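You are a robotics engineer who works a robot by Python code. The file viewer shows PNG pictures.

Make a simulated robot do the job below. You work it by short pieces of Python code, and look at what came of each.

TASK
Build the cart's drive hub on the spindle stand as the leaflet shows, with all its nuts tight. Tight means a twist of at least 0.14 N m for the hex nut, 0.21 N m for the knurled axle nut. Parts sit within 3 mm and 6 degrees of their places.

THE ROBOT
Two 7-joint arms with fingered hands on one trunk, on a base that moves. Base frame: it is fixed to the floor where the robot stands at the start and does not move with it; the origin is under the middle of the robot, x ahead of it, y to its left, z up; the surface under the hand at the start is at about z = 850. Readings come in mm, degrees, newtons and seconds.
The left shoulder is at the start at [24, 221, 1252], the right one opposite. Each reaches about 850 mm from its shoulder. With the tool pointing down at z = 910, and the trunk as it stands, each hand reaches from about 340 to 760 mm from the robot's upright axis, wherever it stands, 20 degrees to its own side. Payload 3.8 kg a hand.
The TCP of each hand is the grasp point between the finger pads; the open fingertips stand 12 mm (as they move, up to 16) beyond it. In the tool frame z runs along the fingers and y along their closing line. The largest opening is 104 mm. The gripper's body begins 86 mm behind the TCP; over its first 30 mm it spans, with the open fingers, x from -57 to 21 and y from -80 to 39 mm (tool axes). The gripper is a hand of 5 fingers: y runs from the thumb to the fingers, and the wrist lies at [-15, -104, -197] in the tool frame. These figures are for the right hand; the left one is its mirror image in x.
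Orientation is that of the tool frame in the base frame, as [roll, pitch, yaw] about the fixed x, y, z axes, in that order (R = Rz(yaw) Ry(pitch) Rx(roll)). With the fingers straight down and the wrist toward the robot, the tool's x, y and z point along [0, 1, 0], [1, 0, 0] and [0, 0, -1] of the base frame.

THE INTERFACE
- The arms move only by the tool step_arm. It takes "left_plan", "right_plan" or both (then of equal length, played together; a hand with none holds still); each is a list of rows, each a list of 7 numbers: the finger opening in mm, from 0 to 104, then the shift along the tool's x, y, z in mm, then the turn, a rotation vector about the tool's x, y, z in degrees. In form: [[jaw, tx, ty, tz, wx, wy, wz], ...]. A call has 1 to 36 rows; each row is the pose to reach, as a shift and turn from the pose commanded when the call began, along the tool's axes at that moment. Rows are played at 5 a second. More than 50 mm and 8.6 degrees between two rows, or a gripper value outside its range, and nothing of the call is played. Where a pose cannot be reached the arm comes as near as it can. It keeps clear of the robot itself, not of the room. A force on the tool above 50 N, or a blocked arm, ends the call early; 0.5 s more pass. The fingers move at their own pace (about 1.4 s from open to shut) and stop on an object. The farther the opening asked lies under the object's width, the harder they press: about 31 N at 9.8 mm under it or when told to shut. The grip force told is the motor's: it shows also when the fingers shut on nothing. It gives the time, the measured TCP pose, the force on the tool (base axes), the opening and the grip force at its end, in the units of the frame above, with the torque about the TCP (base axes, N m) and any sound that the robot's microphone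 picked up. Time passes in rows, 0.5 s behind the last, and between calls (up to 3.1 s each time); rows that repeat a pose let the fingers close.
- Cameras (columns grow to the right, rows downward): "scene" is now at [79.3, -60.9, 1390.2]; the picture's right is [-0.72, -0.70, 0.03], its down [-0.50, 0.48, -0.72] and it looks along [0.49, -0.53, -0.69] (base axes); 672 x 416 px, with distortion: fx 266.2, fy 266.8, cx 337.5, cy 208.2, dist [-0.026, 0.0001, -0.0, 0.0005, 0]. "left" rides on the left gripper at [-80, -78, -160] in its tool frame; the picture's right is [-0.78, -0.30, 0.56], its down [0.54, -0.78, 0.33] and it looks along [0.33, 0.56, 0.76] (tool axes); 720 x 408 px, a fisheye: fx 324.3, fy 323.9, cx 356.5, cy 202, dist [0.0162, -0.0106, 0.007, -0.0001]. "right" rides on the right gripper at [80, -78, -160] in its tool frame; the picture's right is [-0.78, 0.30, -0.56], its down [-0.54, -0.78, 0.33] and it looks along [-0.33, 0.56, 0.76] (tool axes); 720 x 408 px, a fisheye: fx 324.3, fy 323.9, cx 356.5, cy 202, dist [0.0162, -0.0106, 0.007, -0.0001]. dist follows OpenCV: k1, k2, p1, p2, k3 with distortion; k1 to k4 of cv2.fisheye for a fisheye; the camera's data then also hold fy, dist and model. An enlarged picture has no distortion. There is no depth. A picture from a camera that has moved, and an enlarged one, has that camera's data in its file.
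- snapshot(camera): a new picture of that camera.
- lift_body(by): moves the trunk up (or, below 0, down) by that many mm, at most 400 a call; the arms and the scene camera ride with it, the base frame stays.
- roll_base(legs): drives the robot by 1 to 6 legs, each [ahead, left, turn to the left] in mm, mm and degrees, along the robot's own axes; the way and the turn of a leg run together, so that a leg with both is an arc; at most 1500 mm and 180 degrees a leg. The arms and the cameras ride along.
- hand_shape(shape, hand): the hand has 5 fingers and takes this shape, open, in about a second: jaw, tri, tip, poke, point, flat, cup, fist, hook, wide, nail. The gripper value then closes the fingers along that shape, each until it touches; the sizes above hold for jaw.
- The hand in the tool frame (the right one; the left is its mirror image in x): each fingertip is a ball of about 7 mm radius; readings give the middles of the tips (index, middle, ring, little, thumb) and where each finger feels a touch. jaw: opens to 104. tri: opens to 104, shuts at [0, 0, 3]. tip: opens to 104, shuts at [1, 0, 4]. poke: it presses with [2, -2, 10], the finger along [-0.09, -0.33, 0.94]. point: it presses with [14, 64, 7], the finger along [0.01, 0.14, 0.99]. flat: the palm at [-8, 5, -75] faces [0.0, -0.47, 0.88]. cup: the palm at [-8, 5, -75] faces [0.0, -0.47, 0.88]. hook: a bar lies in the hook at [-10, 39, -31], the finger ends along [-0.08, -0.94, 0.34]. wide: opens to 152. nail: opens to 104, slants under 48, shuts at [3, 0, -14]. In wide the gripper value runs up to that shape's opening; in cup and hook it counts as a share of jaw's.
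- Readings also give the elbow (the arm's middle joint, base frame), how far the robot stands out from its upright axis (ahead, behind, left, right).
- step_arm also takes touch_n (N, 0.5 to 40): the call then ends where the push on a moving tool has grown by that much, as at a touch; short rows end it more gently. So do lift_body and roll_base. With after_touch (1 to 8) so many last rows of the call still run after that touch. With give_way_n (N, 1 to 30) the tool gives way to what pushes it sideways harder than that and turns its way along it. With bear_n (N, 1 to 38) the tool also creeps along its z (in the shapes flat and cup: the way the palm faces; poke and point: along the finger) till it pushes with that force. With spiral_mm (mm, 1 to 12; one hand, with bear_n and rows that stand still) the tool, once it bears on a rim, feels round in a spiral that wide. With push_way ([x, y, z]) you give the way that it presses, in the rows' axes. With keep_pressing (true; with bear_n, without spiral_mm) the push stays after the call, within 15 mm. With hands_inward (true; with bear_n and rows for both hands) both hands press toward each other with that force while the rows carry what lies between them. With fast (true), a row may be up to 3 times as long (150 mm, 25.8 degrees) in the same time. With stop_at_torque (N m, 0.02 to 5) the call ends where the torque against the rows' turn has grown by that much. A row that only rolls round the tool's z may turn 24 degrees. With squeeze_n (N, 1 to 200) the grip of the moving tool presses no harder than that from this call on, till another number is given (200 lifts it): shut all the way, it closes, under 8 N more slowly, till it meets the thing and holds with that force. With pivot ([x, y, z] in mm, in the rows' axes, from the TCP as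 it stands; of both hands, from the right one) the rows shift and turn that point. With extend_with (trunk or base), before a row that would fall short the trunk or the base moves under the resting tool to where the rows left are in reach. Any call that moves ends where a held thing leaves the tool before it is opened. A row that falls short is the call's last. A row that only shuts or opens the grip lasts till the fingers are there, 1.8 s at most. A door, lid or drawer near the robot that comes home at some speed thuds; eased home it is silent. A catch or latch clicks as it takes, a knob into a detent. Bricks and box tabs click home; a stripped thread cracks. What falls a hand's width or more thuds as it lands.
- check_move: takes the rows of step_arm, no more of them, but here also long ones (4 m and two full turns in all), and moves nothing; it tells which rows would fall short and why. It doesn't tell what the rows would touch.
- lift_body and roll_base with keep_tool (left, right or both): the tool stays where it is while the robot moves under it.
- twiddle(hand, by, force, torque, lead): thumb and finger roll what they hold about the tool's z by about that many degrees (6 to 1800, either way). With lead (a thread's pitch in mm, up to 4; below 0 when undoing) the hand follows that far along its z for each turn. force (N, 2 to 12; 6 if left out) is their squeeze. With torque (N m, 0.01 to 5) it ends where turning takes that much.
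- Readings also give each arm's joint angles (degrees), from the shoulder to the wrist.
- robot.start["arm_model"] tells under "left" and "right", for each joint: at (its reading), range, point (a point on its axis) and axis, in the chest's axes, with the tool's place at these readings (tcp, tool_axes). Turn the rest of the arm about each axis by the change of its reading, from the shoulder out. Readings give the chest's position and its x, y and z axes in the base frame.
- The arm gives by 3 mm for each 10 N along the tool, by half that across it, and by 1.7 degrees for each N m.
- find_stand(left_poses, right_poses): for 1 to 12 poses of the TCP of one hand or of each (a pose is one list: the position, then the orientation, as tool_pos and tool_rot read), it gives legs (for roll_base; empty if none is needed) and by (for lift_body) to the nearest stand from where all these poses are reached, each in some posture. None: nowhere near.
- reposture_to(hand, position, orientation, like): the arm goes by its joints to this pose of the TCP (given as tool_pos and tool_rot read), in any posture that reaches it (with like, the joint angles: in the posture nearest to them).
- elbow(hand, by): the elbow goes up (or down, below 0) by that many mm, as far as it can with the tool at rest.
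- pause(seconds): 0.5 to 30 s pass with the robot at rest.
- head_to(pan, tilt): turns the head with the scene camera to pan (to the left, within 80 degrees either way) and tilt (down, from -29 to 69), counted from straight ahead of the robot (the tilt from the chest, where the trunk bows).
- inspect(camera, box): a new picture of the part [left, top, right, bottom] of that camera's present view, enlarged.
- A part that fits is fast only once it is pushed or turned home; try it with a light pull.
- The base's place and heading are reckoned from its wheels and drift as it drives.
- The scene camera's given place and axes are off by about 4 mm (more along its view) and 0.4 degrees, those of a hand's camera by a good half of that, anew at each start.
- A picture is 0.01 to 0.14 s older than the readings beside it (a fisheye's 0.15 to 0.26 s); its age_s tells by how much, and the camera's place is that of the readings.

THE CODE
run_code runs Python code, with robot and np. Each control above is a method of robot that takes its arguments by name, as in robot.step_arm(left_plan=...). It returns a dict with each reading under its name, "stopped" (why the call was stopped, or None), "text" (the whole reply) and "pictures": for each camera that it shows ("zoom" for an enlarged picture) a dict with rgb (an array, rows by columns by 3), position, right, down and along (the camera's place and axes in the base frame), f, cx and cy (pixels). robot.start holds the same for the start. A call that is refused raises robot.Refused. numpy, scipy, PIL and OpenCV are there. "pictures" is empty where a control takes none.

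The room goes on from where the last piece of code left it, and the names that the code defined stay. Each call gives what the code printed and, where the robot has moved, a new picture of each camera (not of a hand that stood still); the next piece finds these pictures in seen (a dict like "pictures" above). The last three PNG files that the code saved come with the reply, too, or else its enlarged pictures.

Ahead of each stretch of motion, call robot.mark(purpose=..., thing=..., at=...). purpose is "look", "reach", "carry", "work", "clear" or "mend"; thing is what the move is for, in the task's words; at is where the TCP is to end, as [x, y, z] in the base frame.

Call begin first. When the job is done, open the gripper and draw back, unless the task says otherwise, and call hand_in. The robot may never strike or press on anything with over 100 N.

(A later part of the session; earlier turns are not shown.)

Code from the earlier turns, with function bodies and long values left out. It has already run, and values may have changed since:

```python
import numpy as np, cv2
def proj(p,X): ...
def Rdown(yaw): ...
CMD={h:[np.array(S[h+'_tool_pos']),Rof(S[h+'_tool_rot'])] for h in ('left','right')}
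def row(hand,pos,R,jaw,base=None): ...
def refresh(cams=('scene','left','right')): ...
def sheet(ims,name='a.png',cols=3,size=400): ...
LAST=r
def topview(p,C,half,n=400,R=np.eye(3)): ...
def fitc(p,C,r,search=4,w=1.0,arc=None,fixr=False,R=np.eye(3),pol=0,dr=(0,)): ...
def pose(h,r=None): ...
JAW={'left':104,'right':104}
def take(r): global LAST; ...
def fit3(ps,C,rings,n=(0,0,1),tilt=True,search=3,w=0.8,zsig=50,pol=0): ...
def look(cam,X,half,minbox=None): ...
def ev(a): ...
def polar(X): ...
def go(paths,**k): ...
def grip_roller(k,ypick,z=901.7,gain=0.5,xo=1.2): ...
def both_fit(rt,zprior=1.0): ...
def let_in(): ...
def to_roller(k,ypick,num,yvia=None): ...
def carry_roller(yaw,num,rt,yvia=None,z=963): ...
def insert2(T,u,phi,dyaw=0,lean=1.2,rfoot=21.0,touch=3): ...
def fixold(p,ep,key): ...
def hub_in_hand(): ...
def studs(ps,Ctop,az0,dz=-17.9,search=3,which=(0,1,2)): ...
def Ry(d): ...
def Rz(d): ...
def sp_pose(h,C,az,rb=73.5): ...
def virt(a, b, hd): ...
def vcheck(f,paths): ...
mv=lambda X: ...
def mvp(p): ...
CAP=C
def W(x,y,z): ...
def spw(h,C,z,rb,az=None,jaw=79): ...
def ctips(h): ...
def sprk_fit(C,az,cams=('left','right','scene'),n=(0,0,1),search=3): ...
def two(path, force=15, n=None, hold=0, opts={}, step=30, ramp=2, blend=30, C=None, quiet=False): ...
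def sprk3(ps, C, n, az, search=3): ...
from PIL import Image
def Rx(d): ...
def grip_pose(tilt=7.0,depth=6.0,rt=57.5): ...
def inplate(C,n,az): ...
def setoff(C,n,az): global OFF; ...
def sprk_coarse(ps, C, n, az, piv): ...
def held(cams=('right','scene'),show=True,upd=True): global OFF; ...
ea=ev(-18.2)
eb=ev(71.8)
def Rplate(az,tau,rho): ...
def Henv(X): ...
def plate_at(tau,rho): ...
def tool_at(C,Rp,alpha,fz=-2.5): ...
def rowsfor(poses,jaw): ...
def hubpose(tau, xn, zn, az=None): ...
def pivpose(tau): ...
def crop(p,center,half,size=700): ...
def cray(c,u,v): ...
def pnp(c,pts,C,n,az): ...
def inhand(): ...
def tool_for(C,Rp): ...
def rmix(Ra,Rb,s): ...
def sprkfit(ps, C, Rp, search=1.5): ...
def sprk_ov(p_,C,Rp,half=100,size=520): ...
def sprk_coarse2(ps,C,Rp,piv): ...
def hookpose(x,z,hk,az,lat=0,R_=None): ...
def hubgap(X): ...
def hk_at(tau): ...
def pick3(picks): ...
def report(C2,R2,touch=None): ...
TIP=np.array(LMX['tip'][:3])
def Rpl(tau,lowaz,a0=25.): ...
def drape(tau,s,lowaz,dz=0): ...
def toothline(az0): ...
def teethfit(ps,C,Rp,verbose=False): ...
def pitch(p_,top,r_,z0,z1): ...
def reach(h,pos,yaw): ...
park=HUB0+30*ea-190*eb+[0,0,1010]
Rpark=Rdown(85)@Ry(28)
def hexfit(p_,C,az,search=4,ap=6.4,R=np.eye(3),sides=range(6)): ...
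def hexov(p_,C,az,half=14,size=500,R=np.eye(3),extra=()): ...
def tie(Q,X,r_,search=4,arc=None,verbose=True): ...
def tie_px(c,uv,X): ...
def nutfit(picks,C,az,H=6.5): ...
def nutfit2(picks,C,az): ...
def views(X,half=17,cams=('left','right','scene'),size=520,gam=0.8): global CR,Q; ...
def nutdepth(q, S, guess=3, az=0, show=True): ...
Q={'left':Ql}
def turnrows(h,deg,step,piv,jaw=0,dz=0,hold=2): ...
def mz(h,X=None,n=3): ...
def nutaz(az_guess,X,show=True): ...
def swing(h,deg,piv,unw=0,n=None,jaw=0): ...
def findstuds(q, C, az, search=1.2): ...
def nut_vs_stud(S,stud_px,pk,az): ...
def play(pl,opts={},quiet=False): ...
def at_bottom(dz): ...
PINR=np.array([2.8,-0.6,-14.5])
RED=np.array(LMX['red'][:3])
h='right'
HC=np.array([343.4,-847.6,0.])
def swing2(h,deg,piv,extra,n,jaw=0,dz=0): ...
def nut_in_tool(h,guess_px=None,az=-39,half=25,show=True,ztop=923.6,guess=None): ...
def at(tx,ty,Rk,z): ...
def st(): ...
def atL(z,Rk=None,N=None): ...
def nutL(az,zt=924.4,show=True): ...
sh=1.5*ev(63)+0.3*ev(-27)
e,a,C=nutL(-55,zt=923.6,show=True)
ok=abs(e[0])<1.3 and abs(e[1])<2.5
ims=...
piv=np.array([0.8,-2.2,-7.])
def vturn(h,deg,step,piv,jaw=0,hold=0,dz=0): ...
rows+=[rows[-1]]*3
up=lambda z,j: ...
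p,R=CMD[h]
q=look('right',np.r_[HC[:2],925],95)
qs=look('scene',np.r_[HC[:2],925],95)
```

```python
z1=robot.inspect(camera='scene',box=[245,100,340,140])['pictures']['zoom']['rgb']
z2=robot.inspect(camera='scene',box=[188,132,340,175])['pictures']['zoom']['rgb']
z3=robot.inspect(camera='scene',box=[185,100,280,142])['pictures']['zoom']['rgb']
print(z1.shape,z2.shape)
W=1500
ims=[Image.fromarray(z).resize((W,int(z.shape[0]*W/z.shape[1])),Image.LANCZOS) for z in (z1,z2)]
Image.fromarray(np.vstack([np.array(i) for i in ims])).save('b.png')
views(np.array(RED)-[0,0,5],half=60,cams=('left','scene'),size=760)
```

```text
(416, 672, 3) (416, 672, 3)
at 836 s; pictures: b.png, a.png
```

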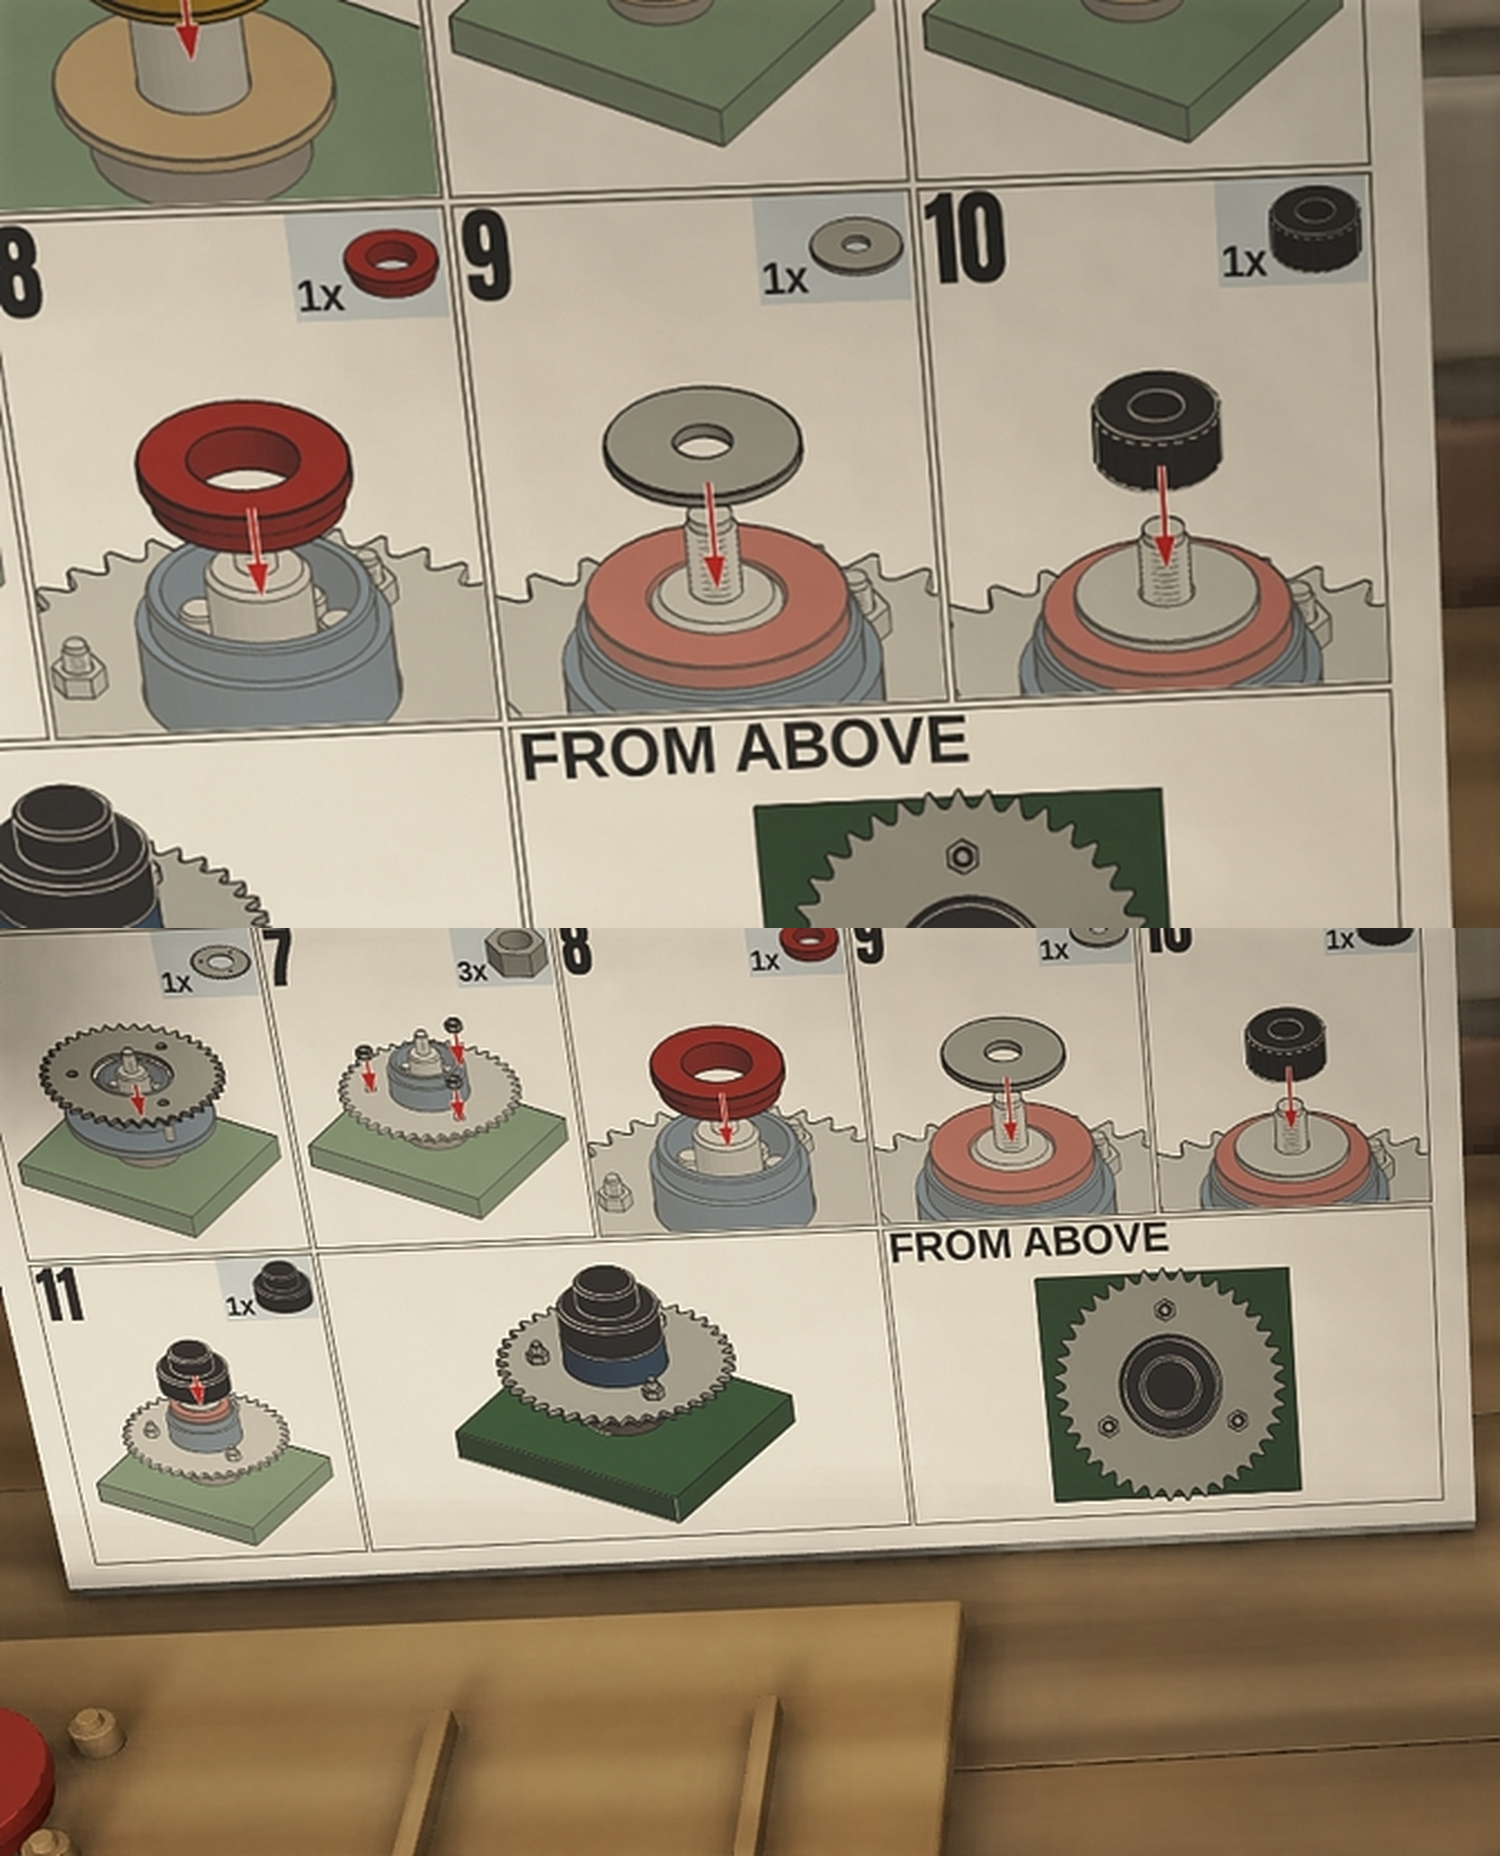

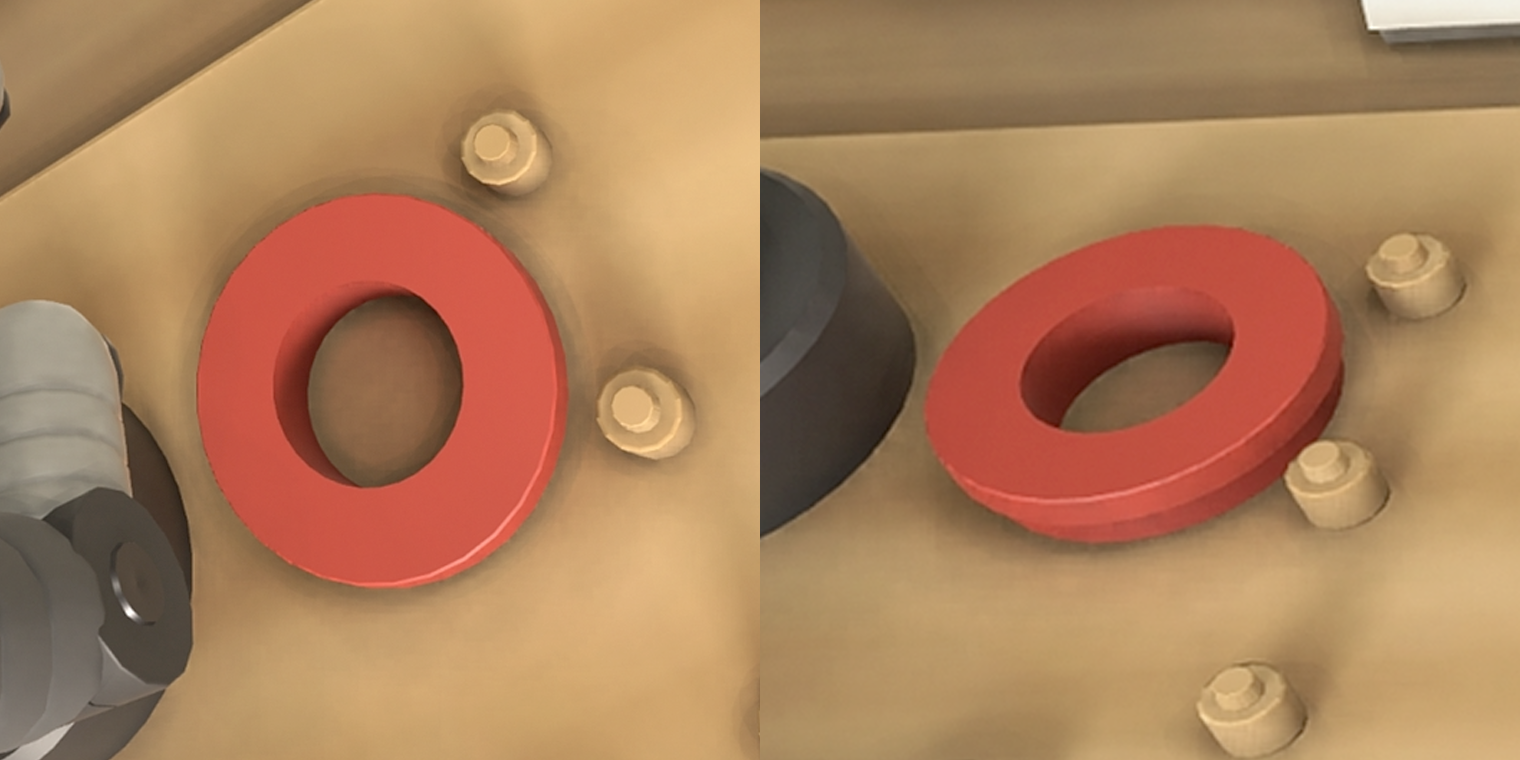

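```python
Ql,Qs=Q['left'],Q['scene']
for nm,q in (('left',Ql),('scene',Qs)):
    for r_ in (15.7,30):
        F=fitc(q,np.array(RED),r_,search=3); print(nm,r_,F and (F['C'].round(2),round(F.get('r',r_),2),round(F['inl'],2)))
def tri2(a,b):
    (o1,d1),(o2,d2)=a,b; A=np.stack([d1,-d2],1); s=np.linalg.lstsq(A,o2-o1,rcond=None)[0]; return (o1+s[0]*d1+o2+s[1]*d2)/2, np.linalg.norm(o1+s[0]*d1-o2-s[1]*d2)
for nm,pl,ps in (('pegA',(492,143),(1399-760,247)),('pegB',(631,406),(1317-760,455))):
    X,e=tri2(cray('left',*pl),cray('scene',*ps)); print(nm,X.round(1),round(e,2),'rel',((X-RED)@ea).round(1),((X-RED)@eb).round(1))
print('cap rel',(np.array(CAP)-RED)@ea,(np.array(CAP)-RED)@eb)
```

```text
left 15.7 (array([ 607.97, -388.11,  874.75]), np.float64(15.84), np.float64(0.87))
left 30 (array([ 607.67, -388.18,  874.75]), np.float64(29.84), np.float64(0.78))
scene 15.7 (array([ 608.37, -389.3 ,  874.75]), np.float64(15.71), np.float64(0.82))
scene 30 (array([ 607.84, -389.42,  874.75]), np.float64(29.67), np.float64(0.75))
pegA [ 620.7 -429.   872.7] 1.05 rel 24.2 -34.1
pegB [ 577.7 -415.3  873.2] 0.94 rel -21.0 -34.5
cap rel 3.2050539232412425 77.76875241757993
at 836 s; pictures: none, as the robot has not moved
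```

```python
h='left'
RC=np.array([608.0,-388.4,874.8]); RG=Rdown(72); DISC=np.array([2.5,0,3.5])
g=np.r_[RC[:2],872.3]-RG@DISC
robot.mark(purpose='reach',thing='red ring',at=g.round(1).tolist())
r=robot.hand_shape(shape='tri',hand='left'); take(r); JAW[h]=104; print(r['left_fingertips'])
r=go({h:[(g+[0,0,60],RG,84),(g+[0,0,20],RG,80)]},blend=20,hold=3,opts={'squeeze_n':15})
print(r['left_fingertips'])
views(RC,half=55,cams=('left','scene'),size=760)
p,R=CMD[h]; dz=pose(h)[0][2]-p[2]
for r_ in (15.7,29.8):
    F=fitc(Q['left'],RC-[0,0,dz],r_,search=4); print(r_,F and (F['C'].round(2),round(F['r'],2),round(F['inl'],2),(R.T@(F['C']-p)).round(2)))
```

```text
[[-8.3, 58.6, 3.2], [9.6, 54.7, 3.7], [25.0, -6.9, -55.4], [36.4, -7.6, -62.0], [-1.2, -57.3, 2.1]]
t=839.2 stopped=None
 left pos [607.5, -391.6, 895.1] rot [179.8, 0.1, 72.0] F [-0.1, 0.3, -0.2] M [0.02, -0.02, 0.02] gap 75.1 grip 0.1 q [64, 60, -77, 76, 64, -40, 25]
 left_mean force: [0.07, 0.04, 0.0] | right_mean force: [0.2, 0.04, 0.2]
  meas-cmd [ 0.27 -0.82 -0.7 ] cmd [ 607.23 -390.78  895.8 ] rows 8
  meas-target [ 0.27 -0.82 -0.7 ]
[[-7.5, 38.6, 4.9], [8.9, 38.5, 4.0], [25.1, -6.2, -58.4], [36.4, -7.7, -64.8], [-1.0, -35.4, 4.6]]
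15.7 (array([ 608.77, -388.72,  875.5 ]), np.float64(15.78), np.float64(0.85), array([ 2.43,  0.84, 20.3 ]))
29.8 (array([ 608.5 , -388.85,  875.5 ]), np.float64(29.73), np.float64(0.69), array([ 2.22,  0.61, 20.3 ]))
at 839 s; pictures: scene, left, a.png
```

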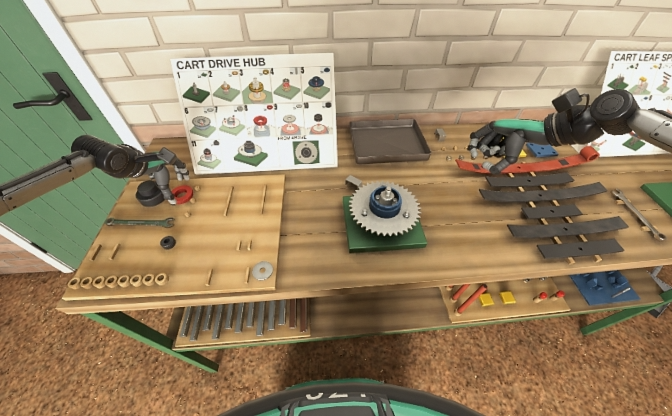

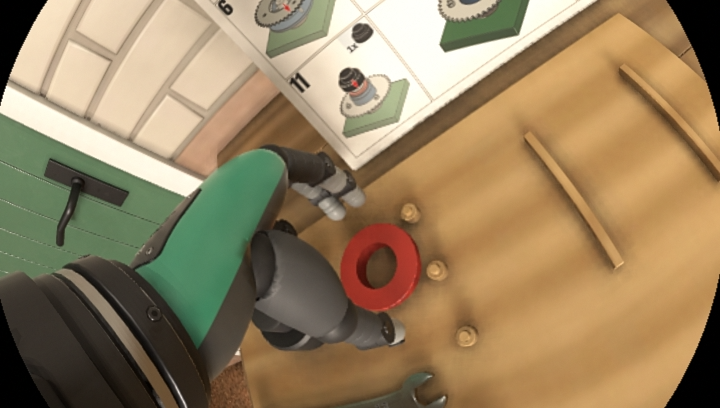

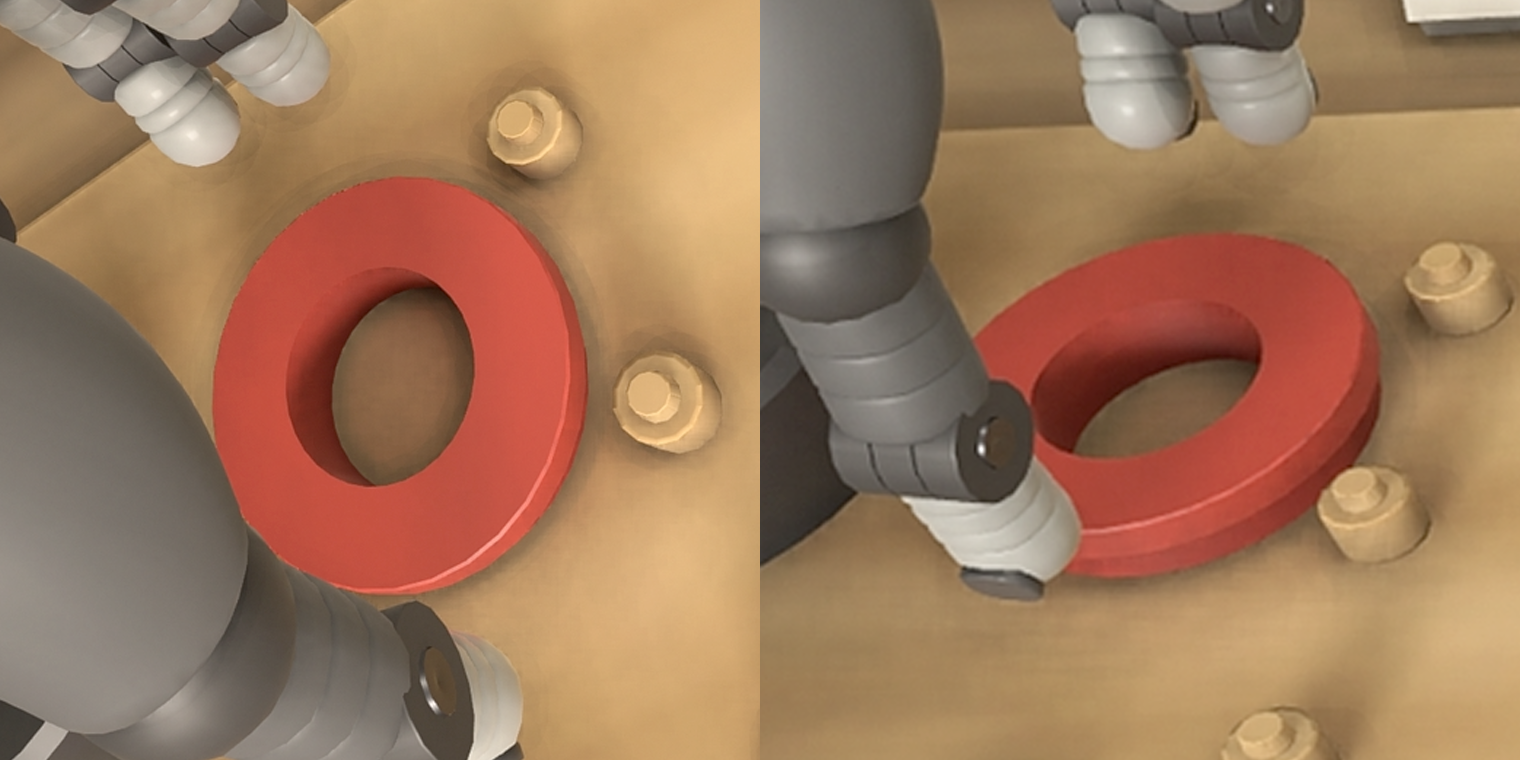

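```python
T_=ctips('left'); print(T_)
out=[]
for c in ('left','scene'):
    im,M=crop(Q[c],RC+[0,0,10],70,760); im=im.copy()
    for t_ in T_[[0,1,4]]:
        u=proj(Q[c],t_); u=np.ravel(u); uu=M@np.r_[u[:2],1]; cv2.circle(im,(int(uu[0]),int(uu[1])),4,(0,255,0),-1)
    out.append(im)
sheet(out,cols=2,size=760)
```

```text
[[ 641.62 -409.84  890.9 ]
 [ 646.59 -394.21  891.8 ]
 [ 609.09 -364.99  954.2 ]
 [ 611.15 -353.78  960.6 ]
 [ 573.25 -380.79  891.2 ]]
at 839 s; pictures: a.png
```

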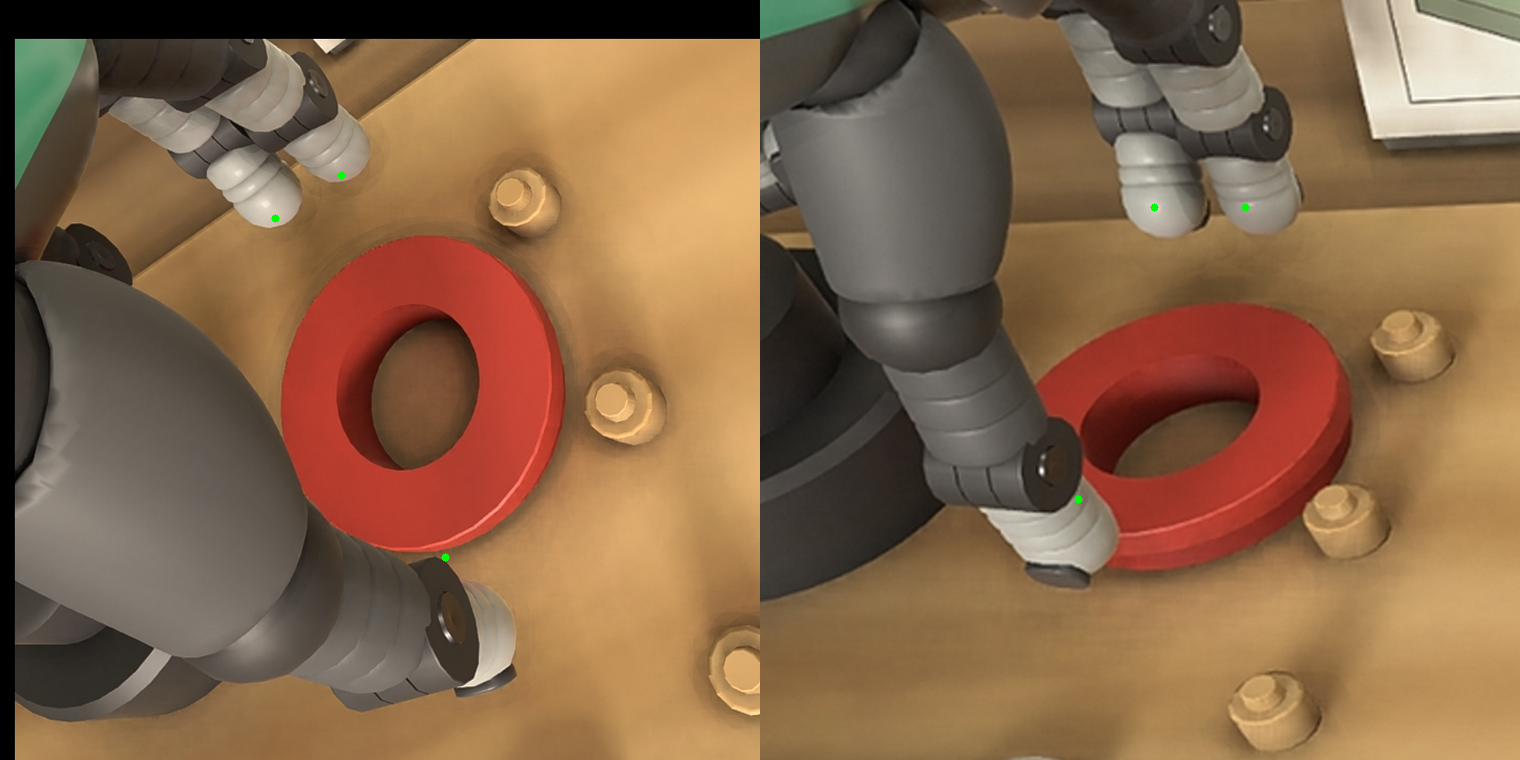

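```python
p,R=CMD[h]; g=p+R@np.array([1.9,0.7,0]); g[2]=876.6
r=go({h:[(g+[0,0,8],R,78),(g,R,78)]},step=8,ramp=1,blend=2,hold=2,quiet=True)
r=play({'left_plan':[[0.,0,0,0,0,0,0]]*4},{'squeeze_n':15}); print(r['left_fingertips'])
views(RC,half=55,cams=('left','scene'),size=760)
p,R=CMD[h]; dz=pose(h)[0][2]-p[2]
for r_ in (15.7,29.8):
    F=fitc(Q['left'],RC-[0,0,dz],r_,search=4); print(r_,F and (F['C'].round(2),round(F['r'],2),round(F['inl'],2),(R.T@(F['C']-p)).round(2)))
```

```text
t=842.8 stopped=None
 left pos [609.9, -389.5, 875.0] rot [179.8, 0.1, 72.0] F [-0.4, 0.8, -0.1] M [0.0, -0.01, 0.01] gap 49.7 grip 15.0 q [62, 58, -78, 72, 64, -38, 24]
 left_mean force: [0.04, 0.0, 0.04] | left_touch: [[-8.0, 26.0, 3.9], [6.6, 26.1, 3.7], -, -, [-1.2, -31.0, 3.5]] | right_mean force: [-0.1, -0.04, -0.1]
  meas-cmd [ 1.42 -0.31 -1.6 ] cmd [ 608.48 -389.19  876.6 ] rows 4
[[-9.0, 32.1, 4.3], [8.5, 30.3, 3.7], [25.1, -7.3, -61.1], [36.1, -8.2, -66.7], [-0.2, -36.1, 2.5]]
15.7 (array([ 606.97, -388.95,  876.4 ]), np.float64(15.72), np.float64(0.85), array([-0.24, -1.51,  0.2 ]))
29.8 (array([ 606.78, -389.23,  876.4 ]), np.float64(29.52), np.float64(0.44), array([-0.57, -1.6 ,  0.2 ]))
at 843 s; pictures: scene, left, a.png
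```

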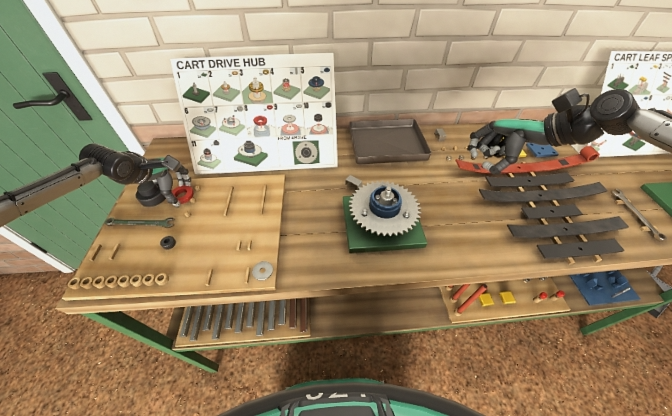

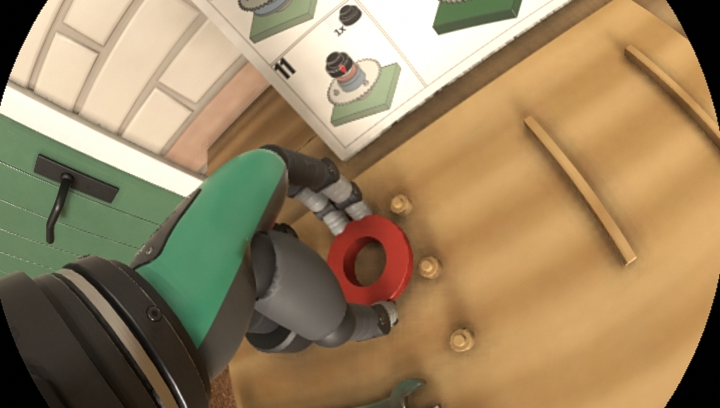

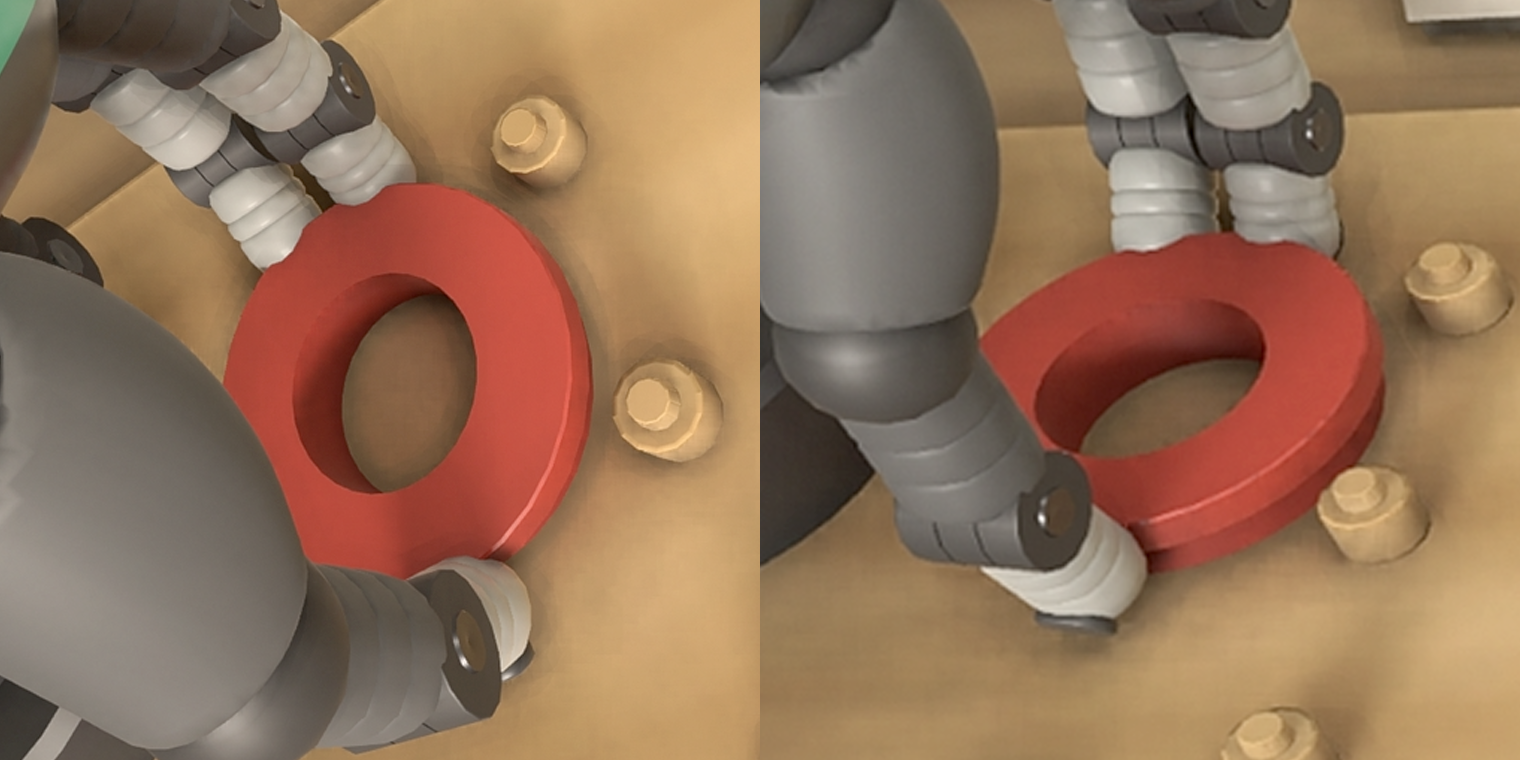

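```python
RT=np.array([-0.3,-1.5,0.2]); RS=Rdown(55); p,R=CMD[h]
def ringat(z,xy=None): return np.r_[(TIP[:2] if xy is None else xy),z]-RS@RT
robot.mark(purpose='carry',thing='red ring',at=ringat(956).round(1).tolist())
path=[(p+[0,0,45],R,0),(p+[-50,-90,135],rmix(R,RS,0.3),0),(ringat(1020)+[25,45,0],RS,0),(ringat(1008),RS,0),(ringat(982),RS,0)]
r=go({h:path},step=40,blend=30,hold=3)
p,R=CMD[h]; X=p+R@RT
views(X-[0,0,12],half=55,cams=('left','right','scene'),size=520)
Cr,n,inl=fit3([Q['left'],Q['right'],Q['scene']],X,[(15.7,0,None)],search=4); print(Cr,n,inl,R.T@(Cr-p))
for c in Q:
    F=fitc(Q[c],X,15.7,search=4,fixr=True); G=fitc(Q[c],TIP,4.96,search=4,fixr=True)
    print(c,F and (F['C'].round(2),round(F['inl'],2)),G and (G['C'].round(2),round(G['inl'],2)))
```

```text
t=847.2 stopped=None
 left pos [344.9, -849.3, 979.5] rot [179.6, -0.1, 55.2] F [1.0, 0.1, -1.2] M [0.02, -0.04, 0.0] gap 49.2 grip 15.1 q [76, 7, -86, 88, 39, -75, 67]
 left_mean force: [0.13, -0.05, -0.22] | left_touch: [[-8.2, 25.7, 3.6], [7.0, 25.6, 4.0], -, -, [-1.0, -30.9, 3.1]] | right_mean force: [-0.22, 0.03, 0.14]
  meas-cmd [ 0.09 -0.24 -2.7 ] cmd [ 344.81 -849.06  982.2 ] rows 21
  meas-target [ 0.09 -0.24 -2.7 ]
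[ 343.07 -848.67  980.41] [0.01 0.01 1.  ] [(0.31, 45), (0.93, 120), (0.38, 64)] [-0.68 -1.65  1.79]
left (array([ 342.91, -848.29,  982.  ]), np.float64(0.98)) (array([ 344.94, -847.52,  977.24]), np.float64(0.84))
right (array([ 342.14, -850.29,  982.  ]), np.float64(0.6)) (array([ 343.78, -847.34,  977.24]), np.float64(0.82))
scene (array([ 340.99, -847.35,  982.  ]), np.float64(0.55)) (array([ 342.48, -844.54,  977.24]), np.float64(0.48))
at 847 s; pictures: scene, left, a.png
```

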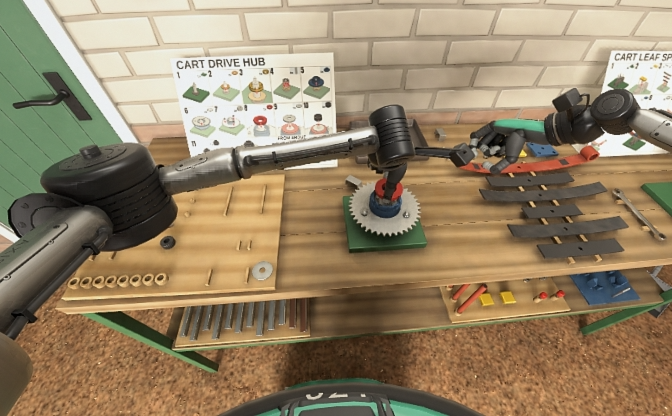

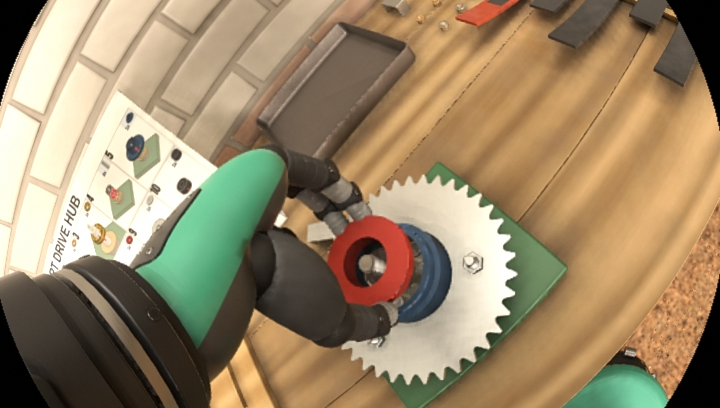

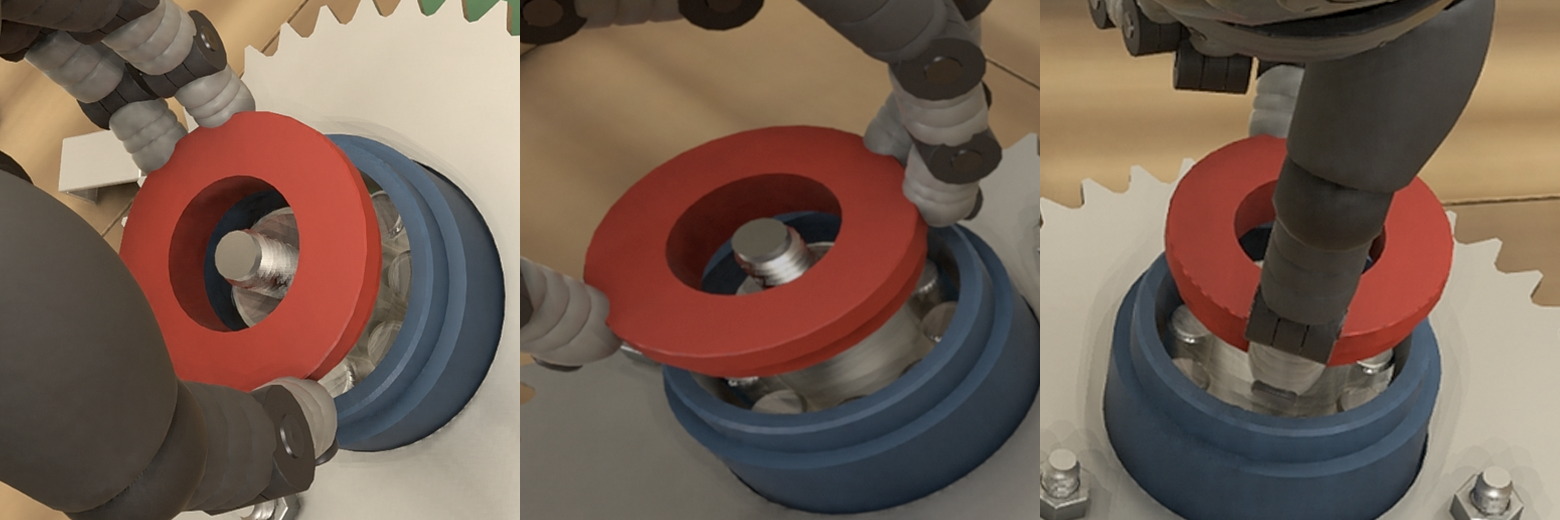

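```python
def reloff(A,rA,B,rB,cams=('left','right'),sa=4,sb=4,arcA=None,arcB=None,pr=True):
    # offset of circle A from circle B (both level), from the cameras' two rays each
    rowsM=[];rhs=[];det={}
    for c in cams:
        q=Q[c]; F=fitc(q,A,rA,search=sa,fixr=True,arc=(arcA or {}).get(c)); G=fitc(q,B,rB,search=sb,fixr=True,arc=(arcB or {}).get(c))
        if not F or not G: continue
        v=q['position']-F['C']; s=v[:2]/v[2]; d=F['C']-G['C']; det[c]=(F['C'].round(2),round(F['inl'],2),G['C'].round(2),round(G['inl'],2))
        rowsM+=[[1,0,-s[0]],[0,1,-s[1]]]; rhs+=[d[0]-s[0]*d[2],d[1]-s[1]*d[2]]
    x,res,_,_=np.linalg.lstsq(np.array(rowsM),np.array(rhs),rcond=None)
    if pr: print(det); print('offset',x.round(2),'res',np.round(np.array(rowsM)@x-np.array(rhs),2))
    return x
off=reloff(X,15.7,TIP,4.96)
for c in ('right','scene'):
    G=fitc(Q[c],TIP,4.96,search=4,fixr=True)
    for r_ in (27.8,31.5):
        F=fitc(Q[c],np.r_[TIP[:2],949.6],r_,search=3,fixr=True); print(c,r_,F['C'].round(2),round(F['inl'],2))
```

```text
{'left': (array([ 342.91, -848.29,  982.  ]), np.float64(0.98), array([ 344.94, -847.52,  977.24]), np.float64(0.84)), 'right': (array([ 342.14, -850.29,  982.  ]), np.float64(0.6), array([ 343.78, -847.34,  977.24]), np.float64(0.82))}
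offset [-0.09 -0.38  1.83] res [-0.05 -0.01  0.05  0.01]
right 27.8 [ 345.27 -847.25  949.6 ] 0.5
right 31.5 [ 344.34 -848.44  949.6 ] 0.4
scene 27.8 [ 345.06 -848.47  949.6 ] 0.59
scene 31.5 [ 343.91 -847.33  949.6 ] 0.4
at 847 s; pictures: none, as the robot has not moved
```

```python
p,R=CMD[h]; z0=p[2]
rows=[row(h,p+[0.2,0.4,-d],R,0,CMD[h]) for d in (3,6,8,10,12,14,15.5,17,18.5,20,21.5,23,24.5,26,26)]
r=play({'left_plan':rows},{'touch_n':4})
p,R=CMD[h]; X=p+R@RT; print('down',z0-p[2], 'meas z',pose(h)[0][2])
views(np.r_[TIP[:2],953],half=50,cams=('left','right','scene'),size=520)
off=reloff(np.r_[TIP[:2],pose(h)[0][2]],15.7,TIP,4.96)
```

```text
t=850.3 stopped=stopped in row 13 (left hand): the force on the tool changed by as much as was asked; the commanded pose now lies on the row's line, as far along as the tool got
 left pos [347.1, -849.2, 962.5] rot [179.6, -0.1, 55.2] F [-0.1, 0.5, 1.1] M [0.01, 0.03, 0.02] gap 49.1 grip 15.5 q [74, 7, -86, 87, 38, -74, 67]
 left_touch: [[-7.7, 26.5, 3.8], [7.4, 26.3, 4.3], -, -, [-2.4, -30.6, 3.1]]
  meas-cmd [1.07 0.02 1.75] cmd [ 346.03 -849.22  960.75] rows 15
down 21.450517980149243 meas z 962.5
{'left': (array([ 343.03, -848.54,  962.5 ]), np.float64(0.62), array([ 342.16, -848.47,  977.24]), np.float64(0.84)), 'right': (array([ 344.88, -847.72,  962.5 ]), np.float64(0.53), array([ 342.81, -849.38,  977.24]), np.float64(0.56))}
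offset [  0.38  -0.1  -12.87] res [ 0.79  0.23 -0.79 -0.23]
at 850 s; pictures: scene, left, a.png
```

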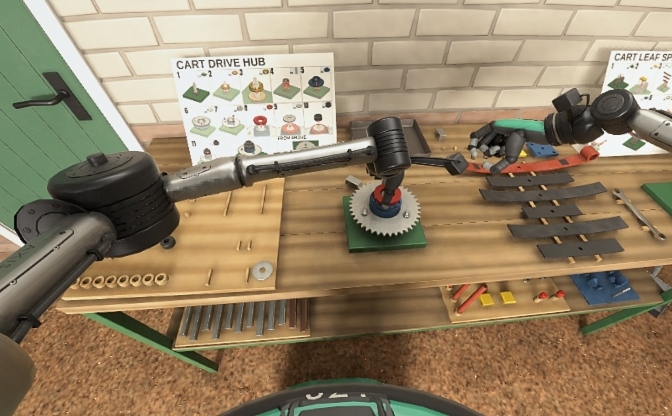

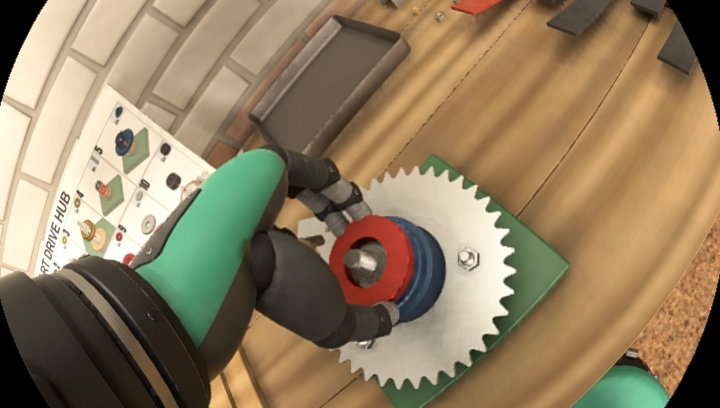

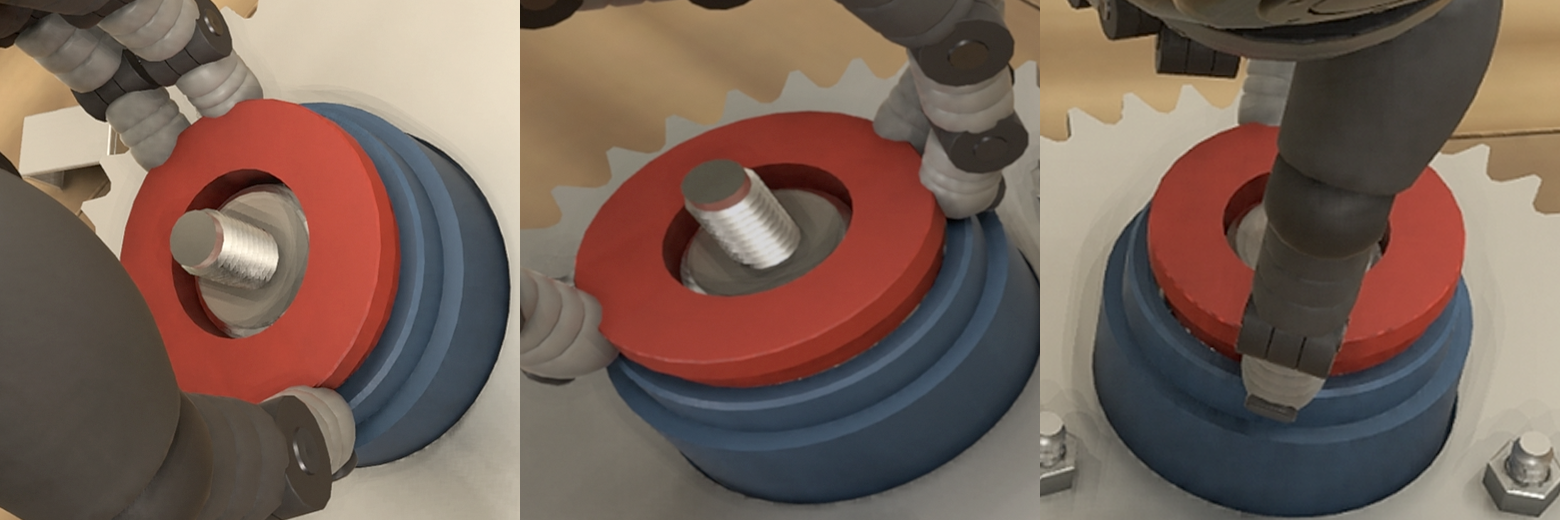

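```python
refresh(); Q={c:look(c,np.r_[TIP[:2],945],60,30) for c in ('left','right','scene')}
out=[]
for c in Q:
    q=Q[c]; G=fitc(q,TIP,4.96,search=4,fixr=True); base=G['C'] if (G and c!='scene') else TIP
    az=np.degrees(np.arctan2(*(q['position']-TIP)[1::-1])); arc=(az-75,az+75)
    s=c+' cam az %.0f tip %s'%(az,np.round(G['C']-TIP,1) if G else None)
    for nm,r_,z_,ar in (('ring',29.8,962.3,None),('rim',31.5,949.6,arc),('bore',27.8,949.6,(az-45,az+45)),('boss',35.75,939.5,arc),('foot',35.75,917.1,arc)):
        F=fitc(q,np.r_[base[:2],z_],r_,search=2.5,fixr=True,arc=ar); s+=' | %s %s %.2f'%(nm,np.round((F['C']-base)[:2],1),F['inl']) if F else ' | none'
    print(s); out.append(topview(q,np.r_[base[:2],949.6],40,780))
sheet(out[:2],cols=2,size=780)
```

```text
left cam az -169 tip [-1.2 -0.   0. ] | ring [-1.4 -0.3] 0.39 | rim [ 0.6 -0.2] 0.74 | bore [1.6 0. ] 0.88 | boss [1.6 0. ] 0.77 | foot [ 0.7 -0.6] 0.71
right cam az -120 tip [-0.6 -0.8  0. ] | ring [ 0.4 -0.4] 0.38 | rim [1.8 0.7] 0.76 | bore [2.3 2.3] 0.81 | boss [2.4 1.7] 0.92 | foot [2.  0.8] 0.60
scene cam az 143 tip [2.2 3.1 0. ] | ring [-0.9  0.4] 0.31 | rim [ 2.  -0.5] 0.77 | bore [ 1.7 -3. ] 0.37 | boss [ 1.4 -0.2] 0.71 | foot [ 1.1 -0. ] 0.68
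at 850 s; pictures: a.png
```

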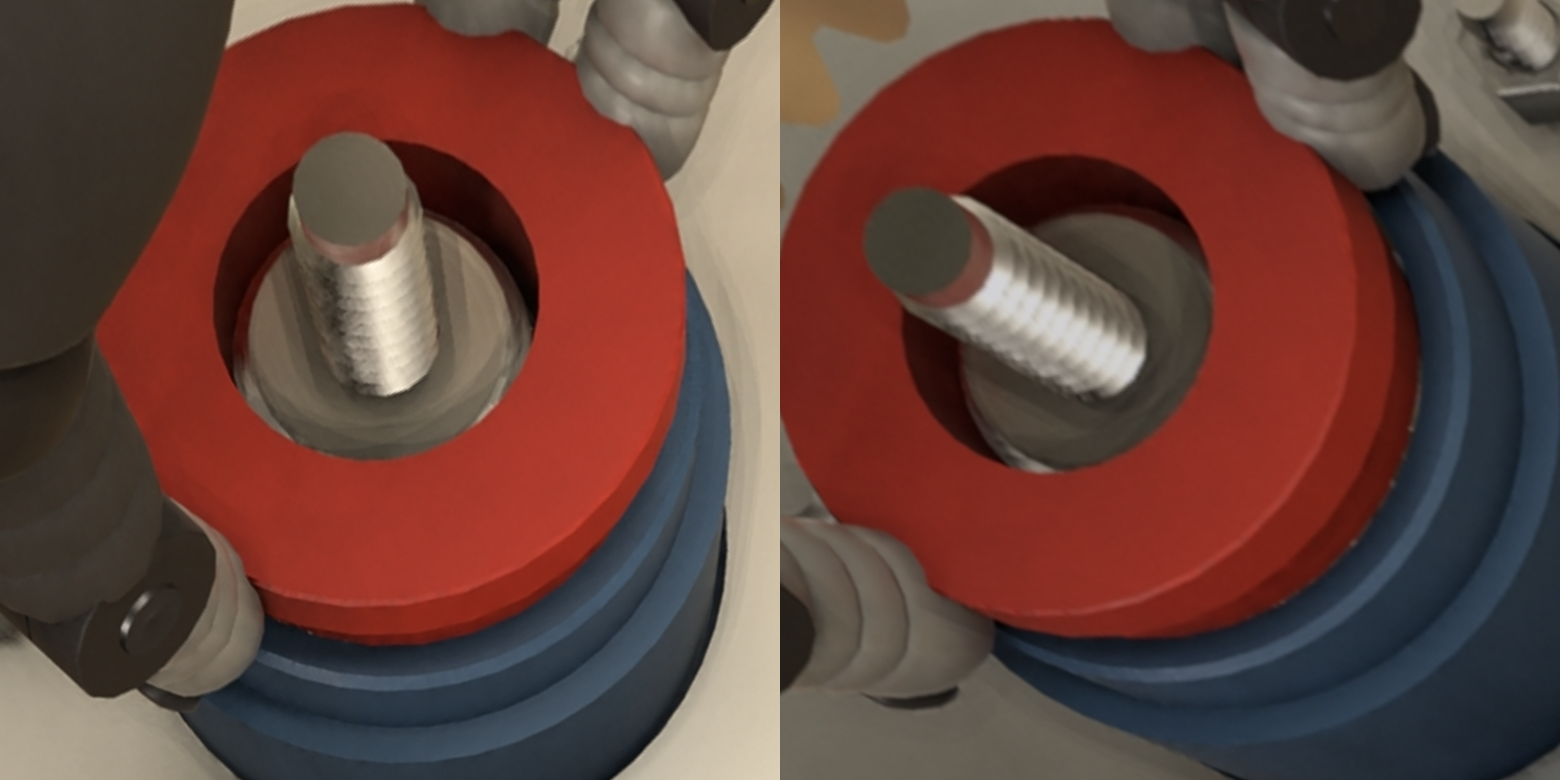

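```python
p,R=CMD[h]
robot.mark(purpose='carry',thing='red ring',at=(p+[1,0,-5]).round(1).tolist())
rows=[row(h,p+np.array([1.4,-0.1,0])*s,R,0,CMD[h]) for s in (0.35,0.7,1,1,1,1,1,1)]
r=play({'left_plan':rows},{'bear_n':6,'squeeze_n':22})
views(np.r_[TIP[:2],953],half=50,cams=('left','right','scene'),size=520)
```

```text
t=852.1 stopped=None
 left pos [347.5, -849.4, 962.0] rot [179.6, 0.1, 55.1] F [-1.4, 0.6, 4.2] M [0.01, 0.05, 0.02] gap 46.9 grip 22.2 q [74, 7, -86, 86, 38, -73, 67]
 left_mean force: [-0.8, 1.67, 5.81] | left_touch: [[-7.8, 25.2, 4.1], [7.1, 26.1, 4.6], -, -, [-0.8, -33.0, 3.2]] | right_mean force: [0.08, -0.22, 0.29]
  meas-cmd [ 0.02 -0.19  3.5 ] cmd [ 347.48 -849.21  958.5 ] rows 8
at 852 s; pictures: scene, a.png
```

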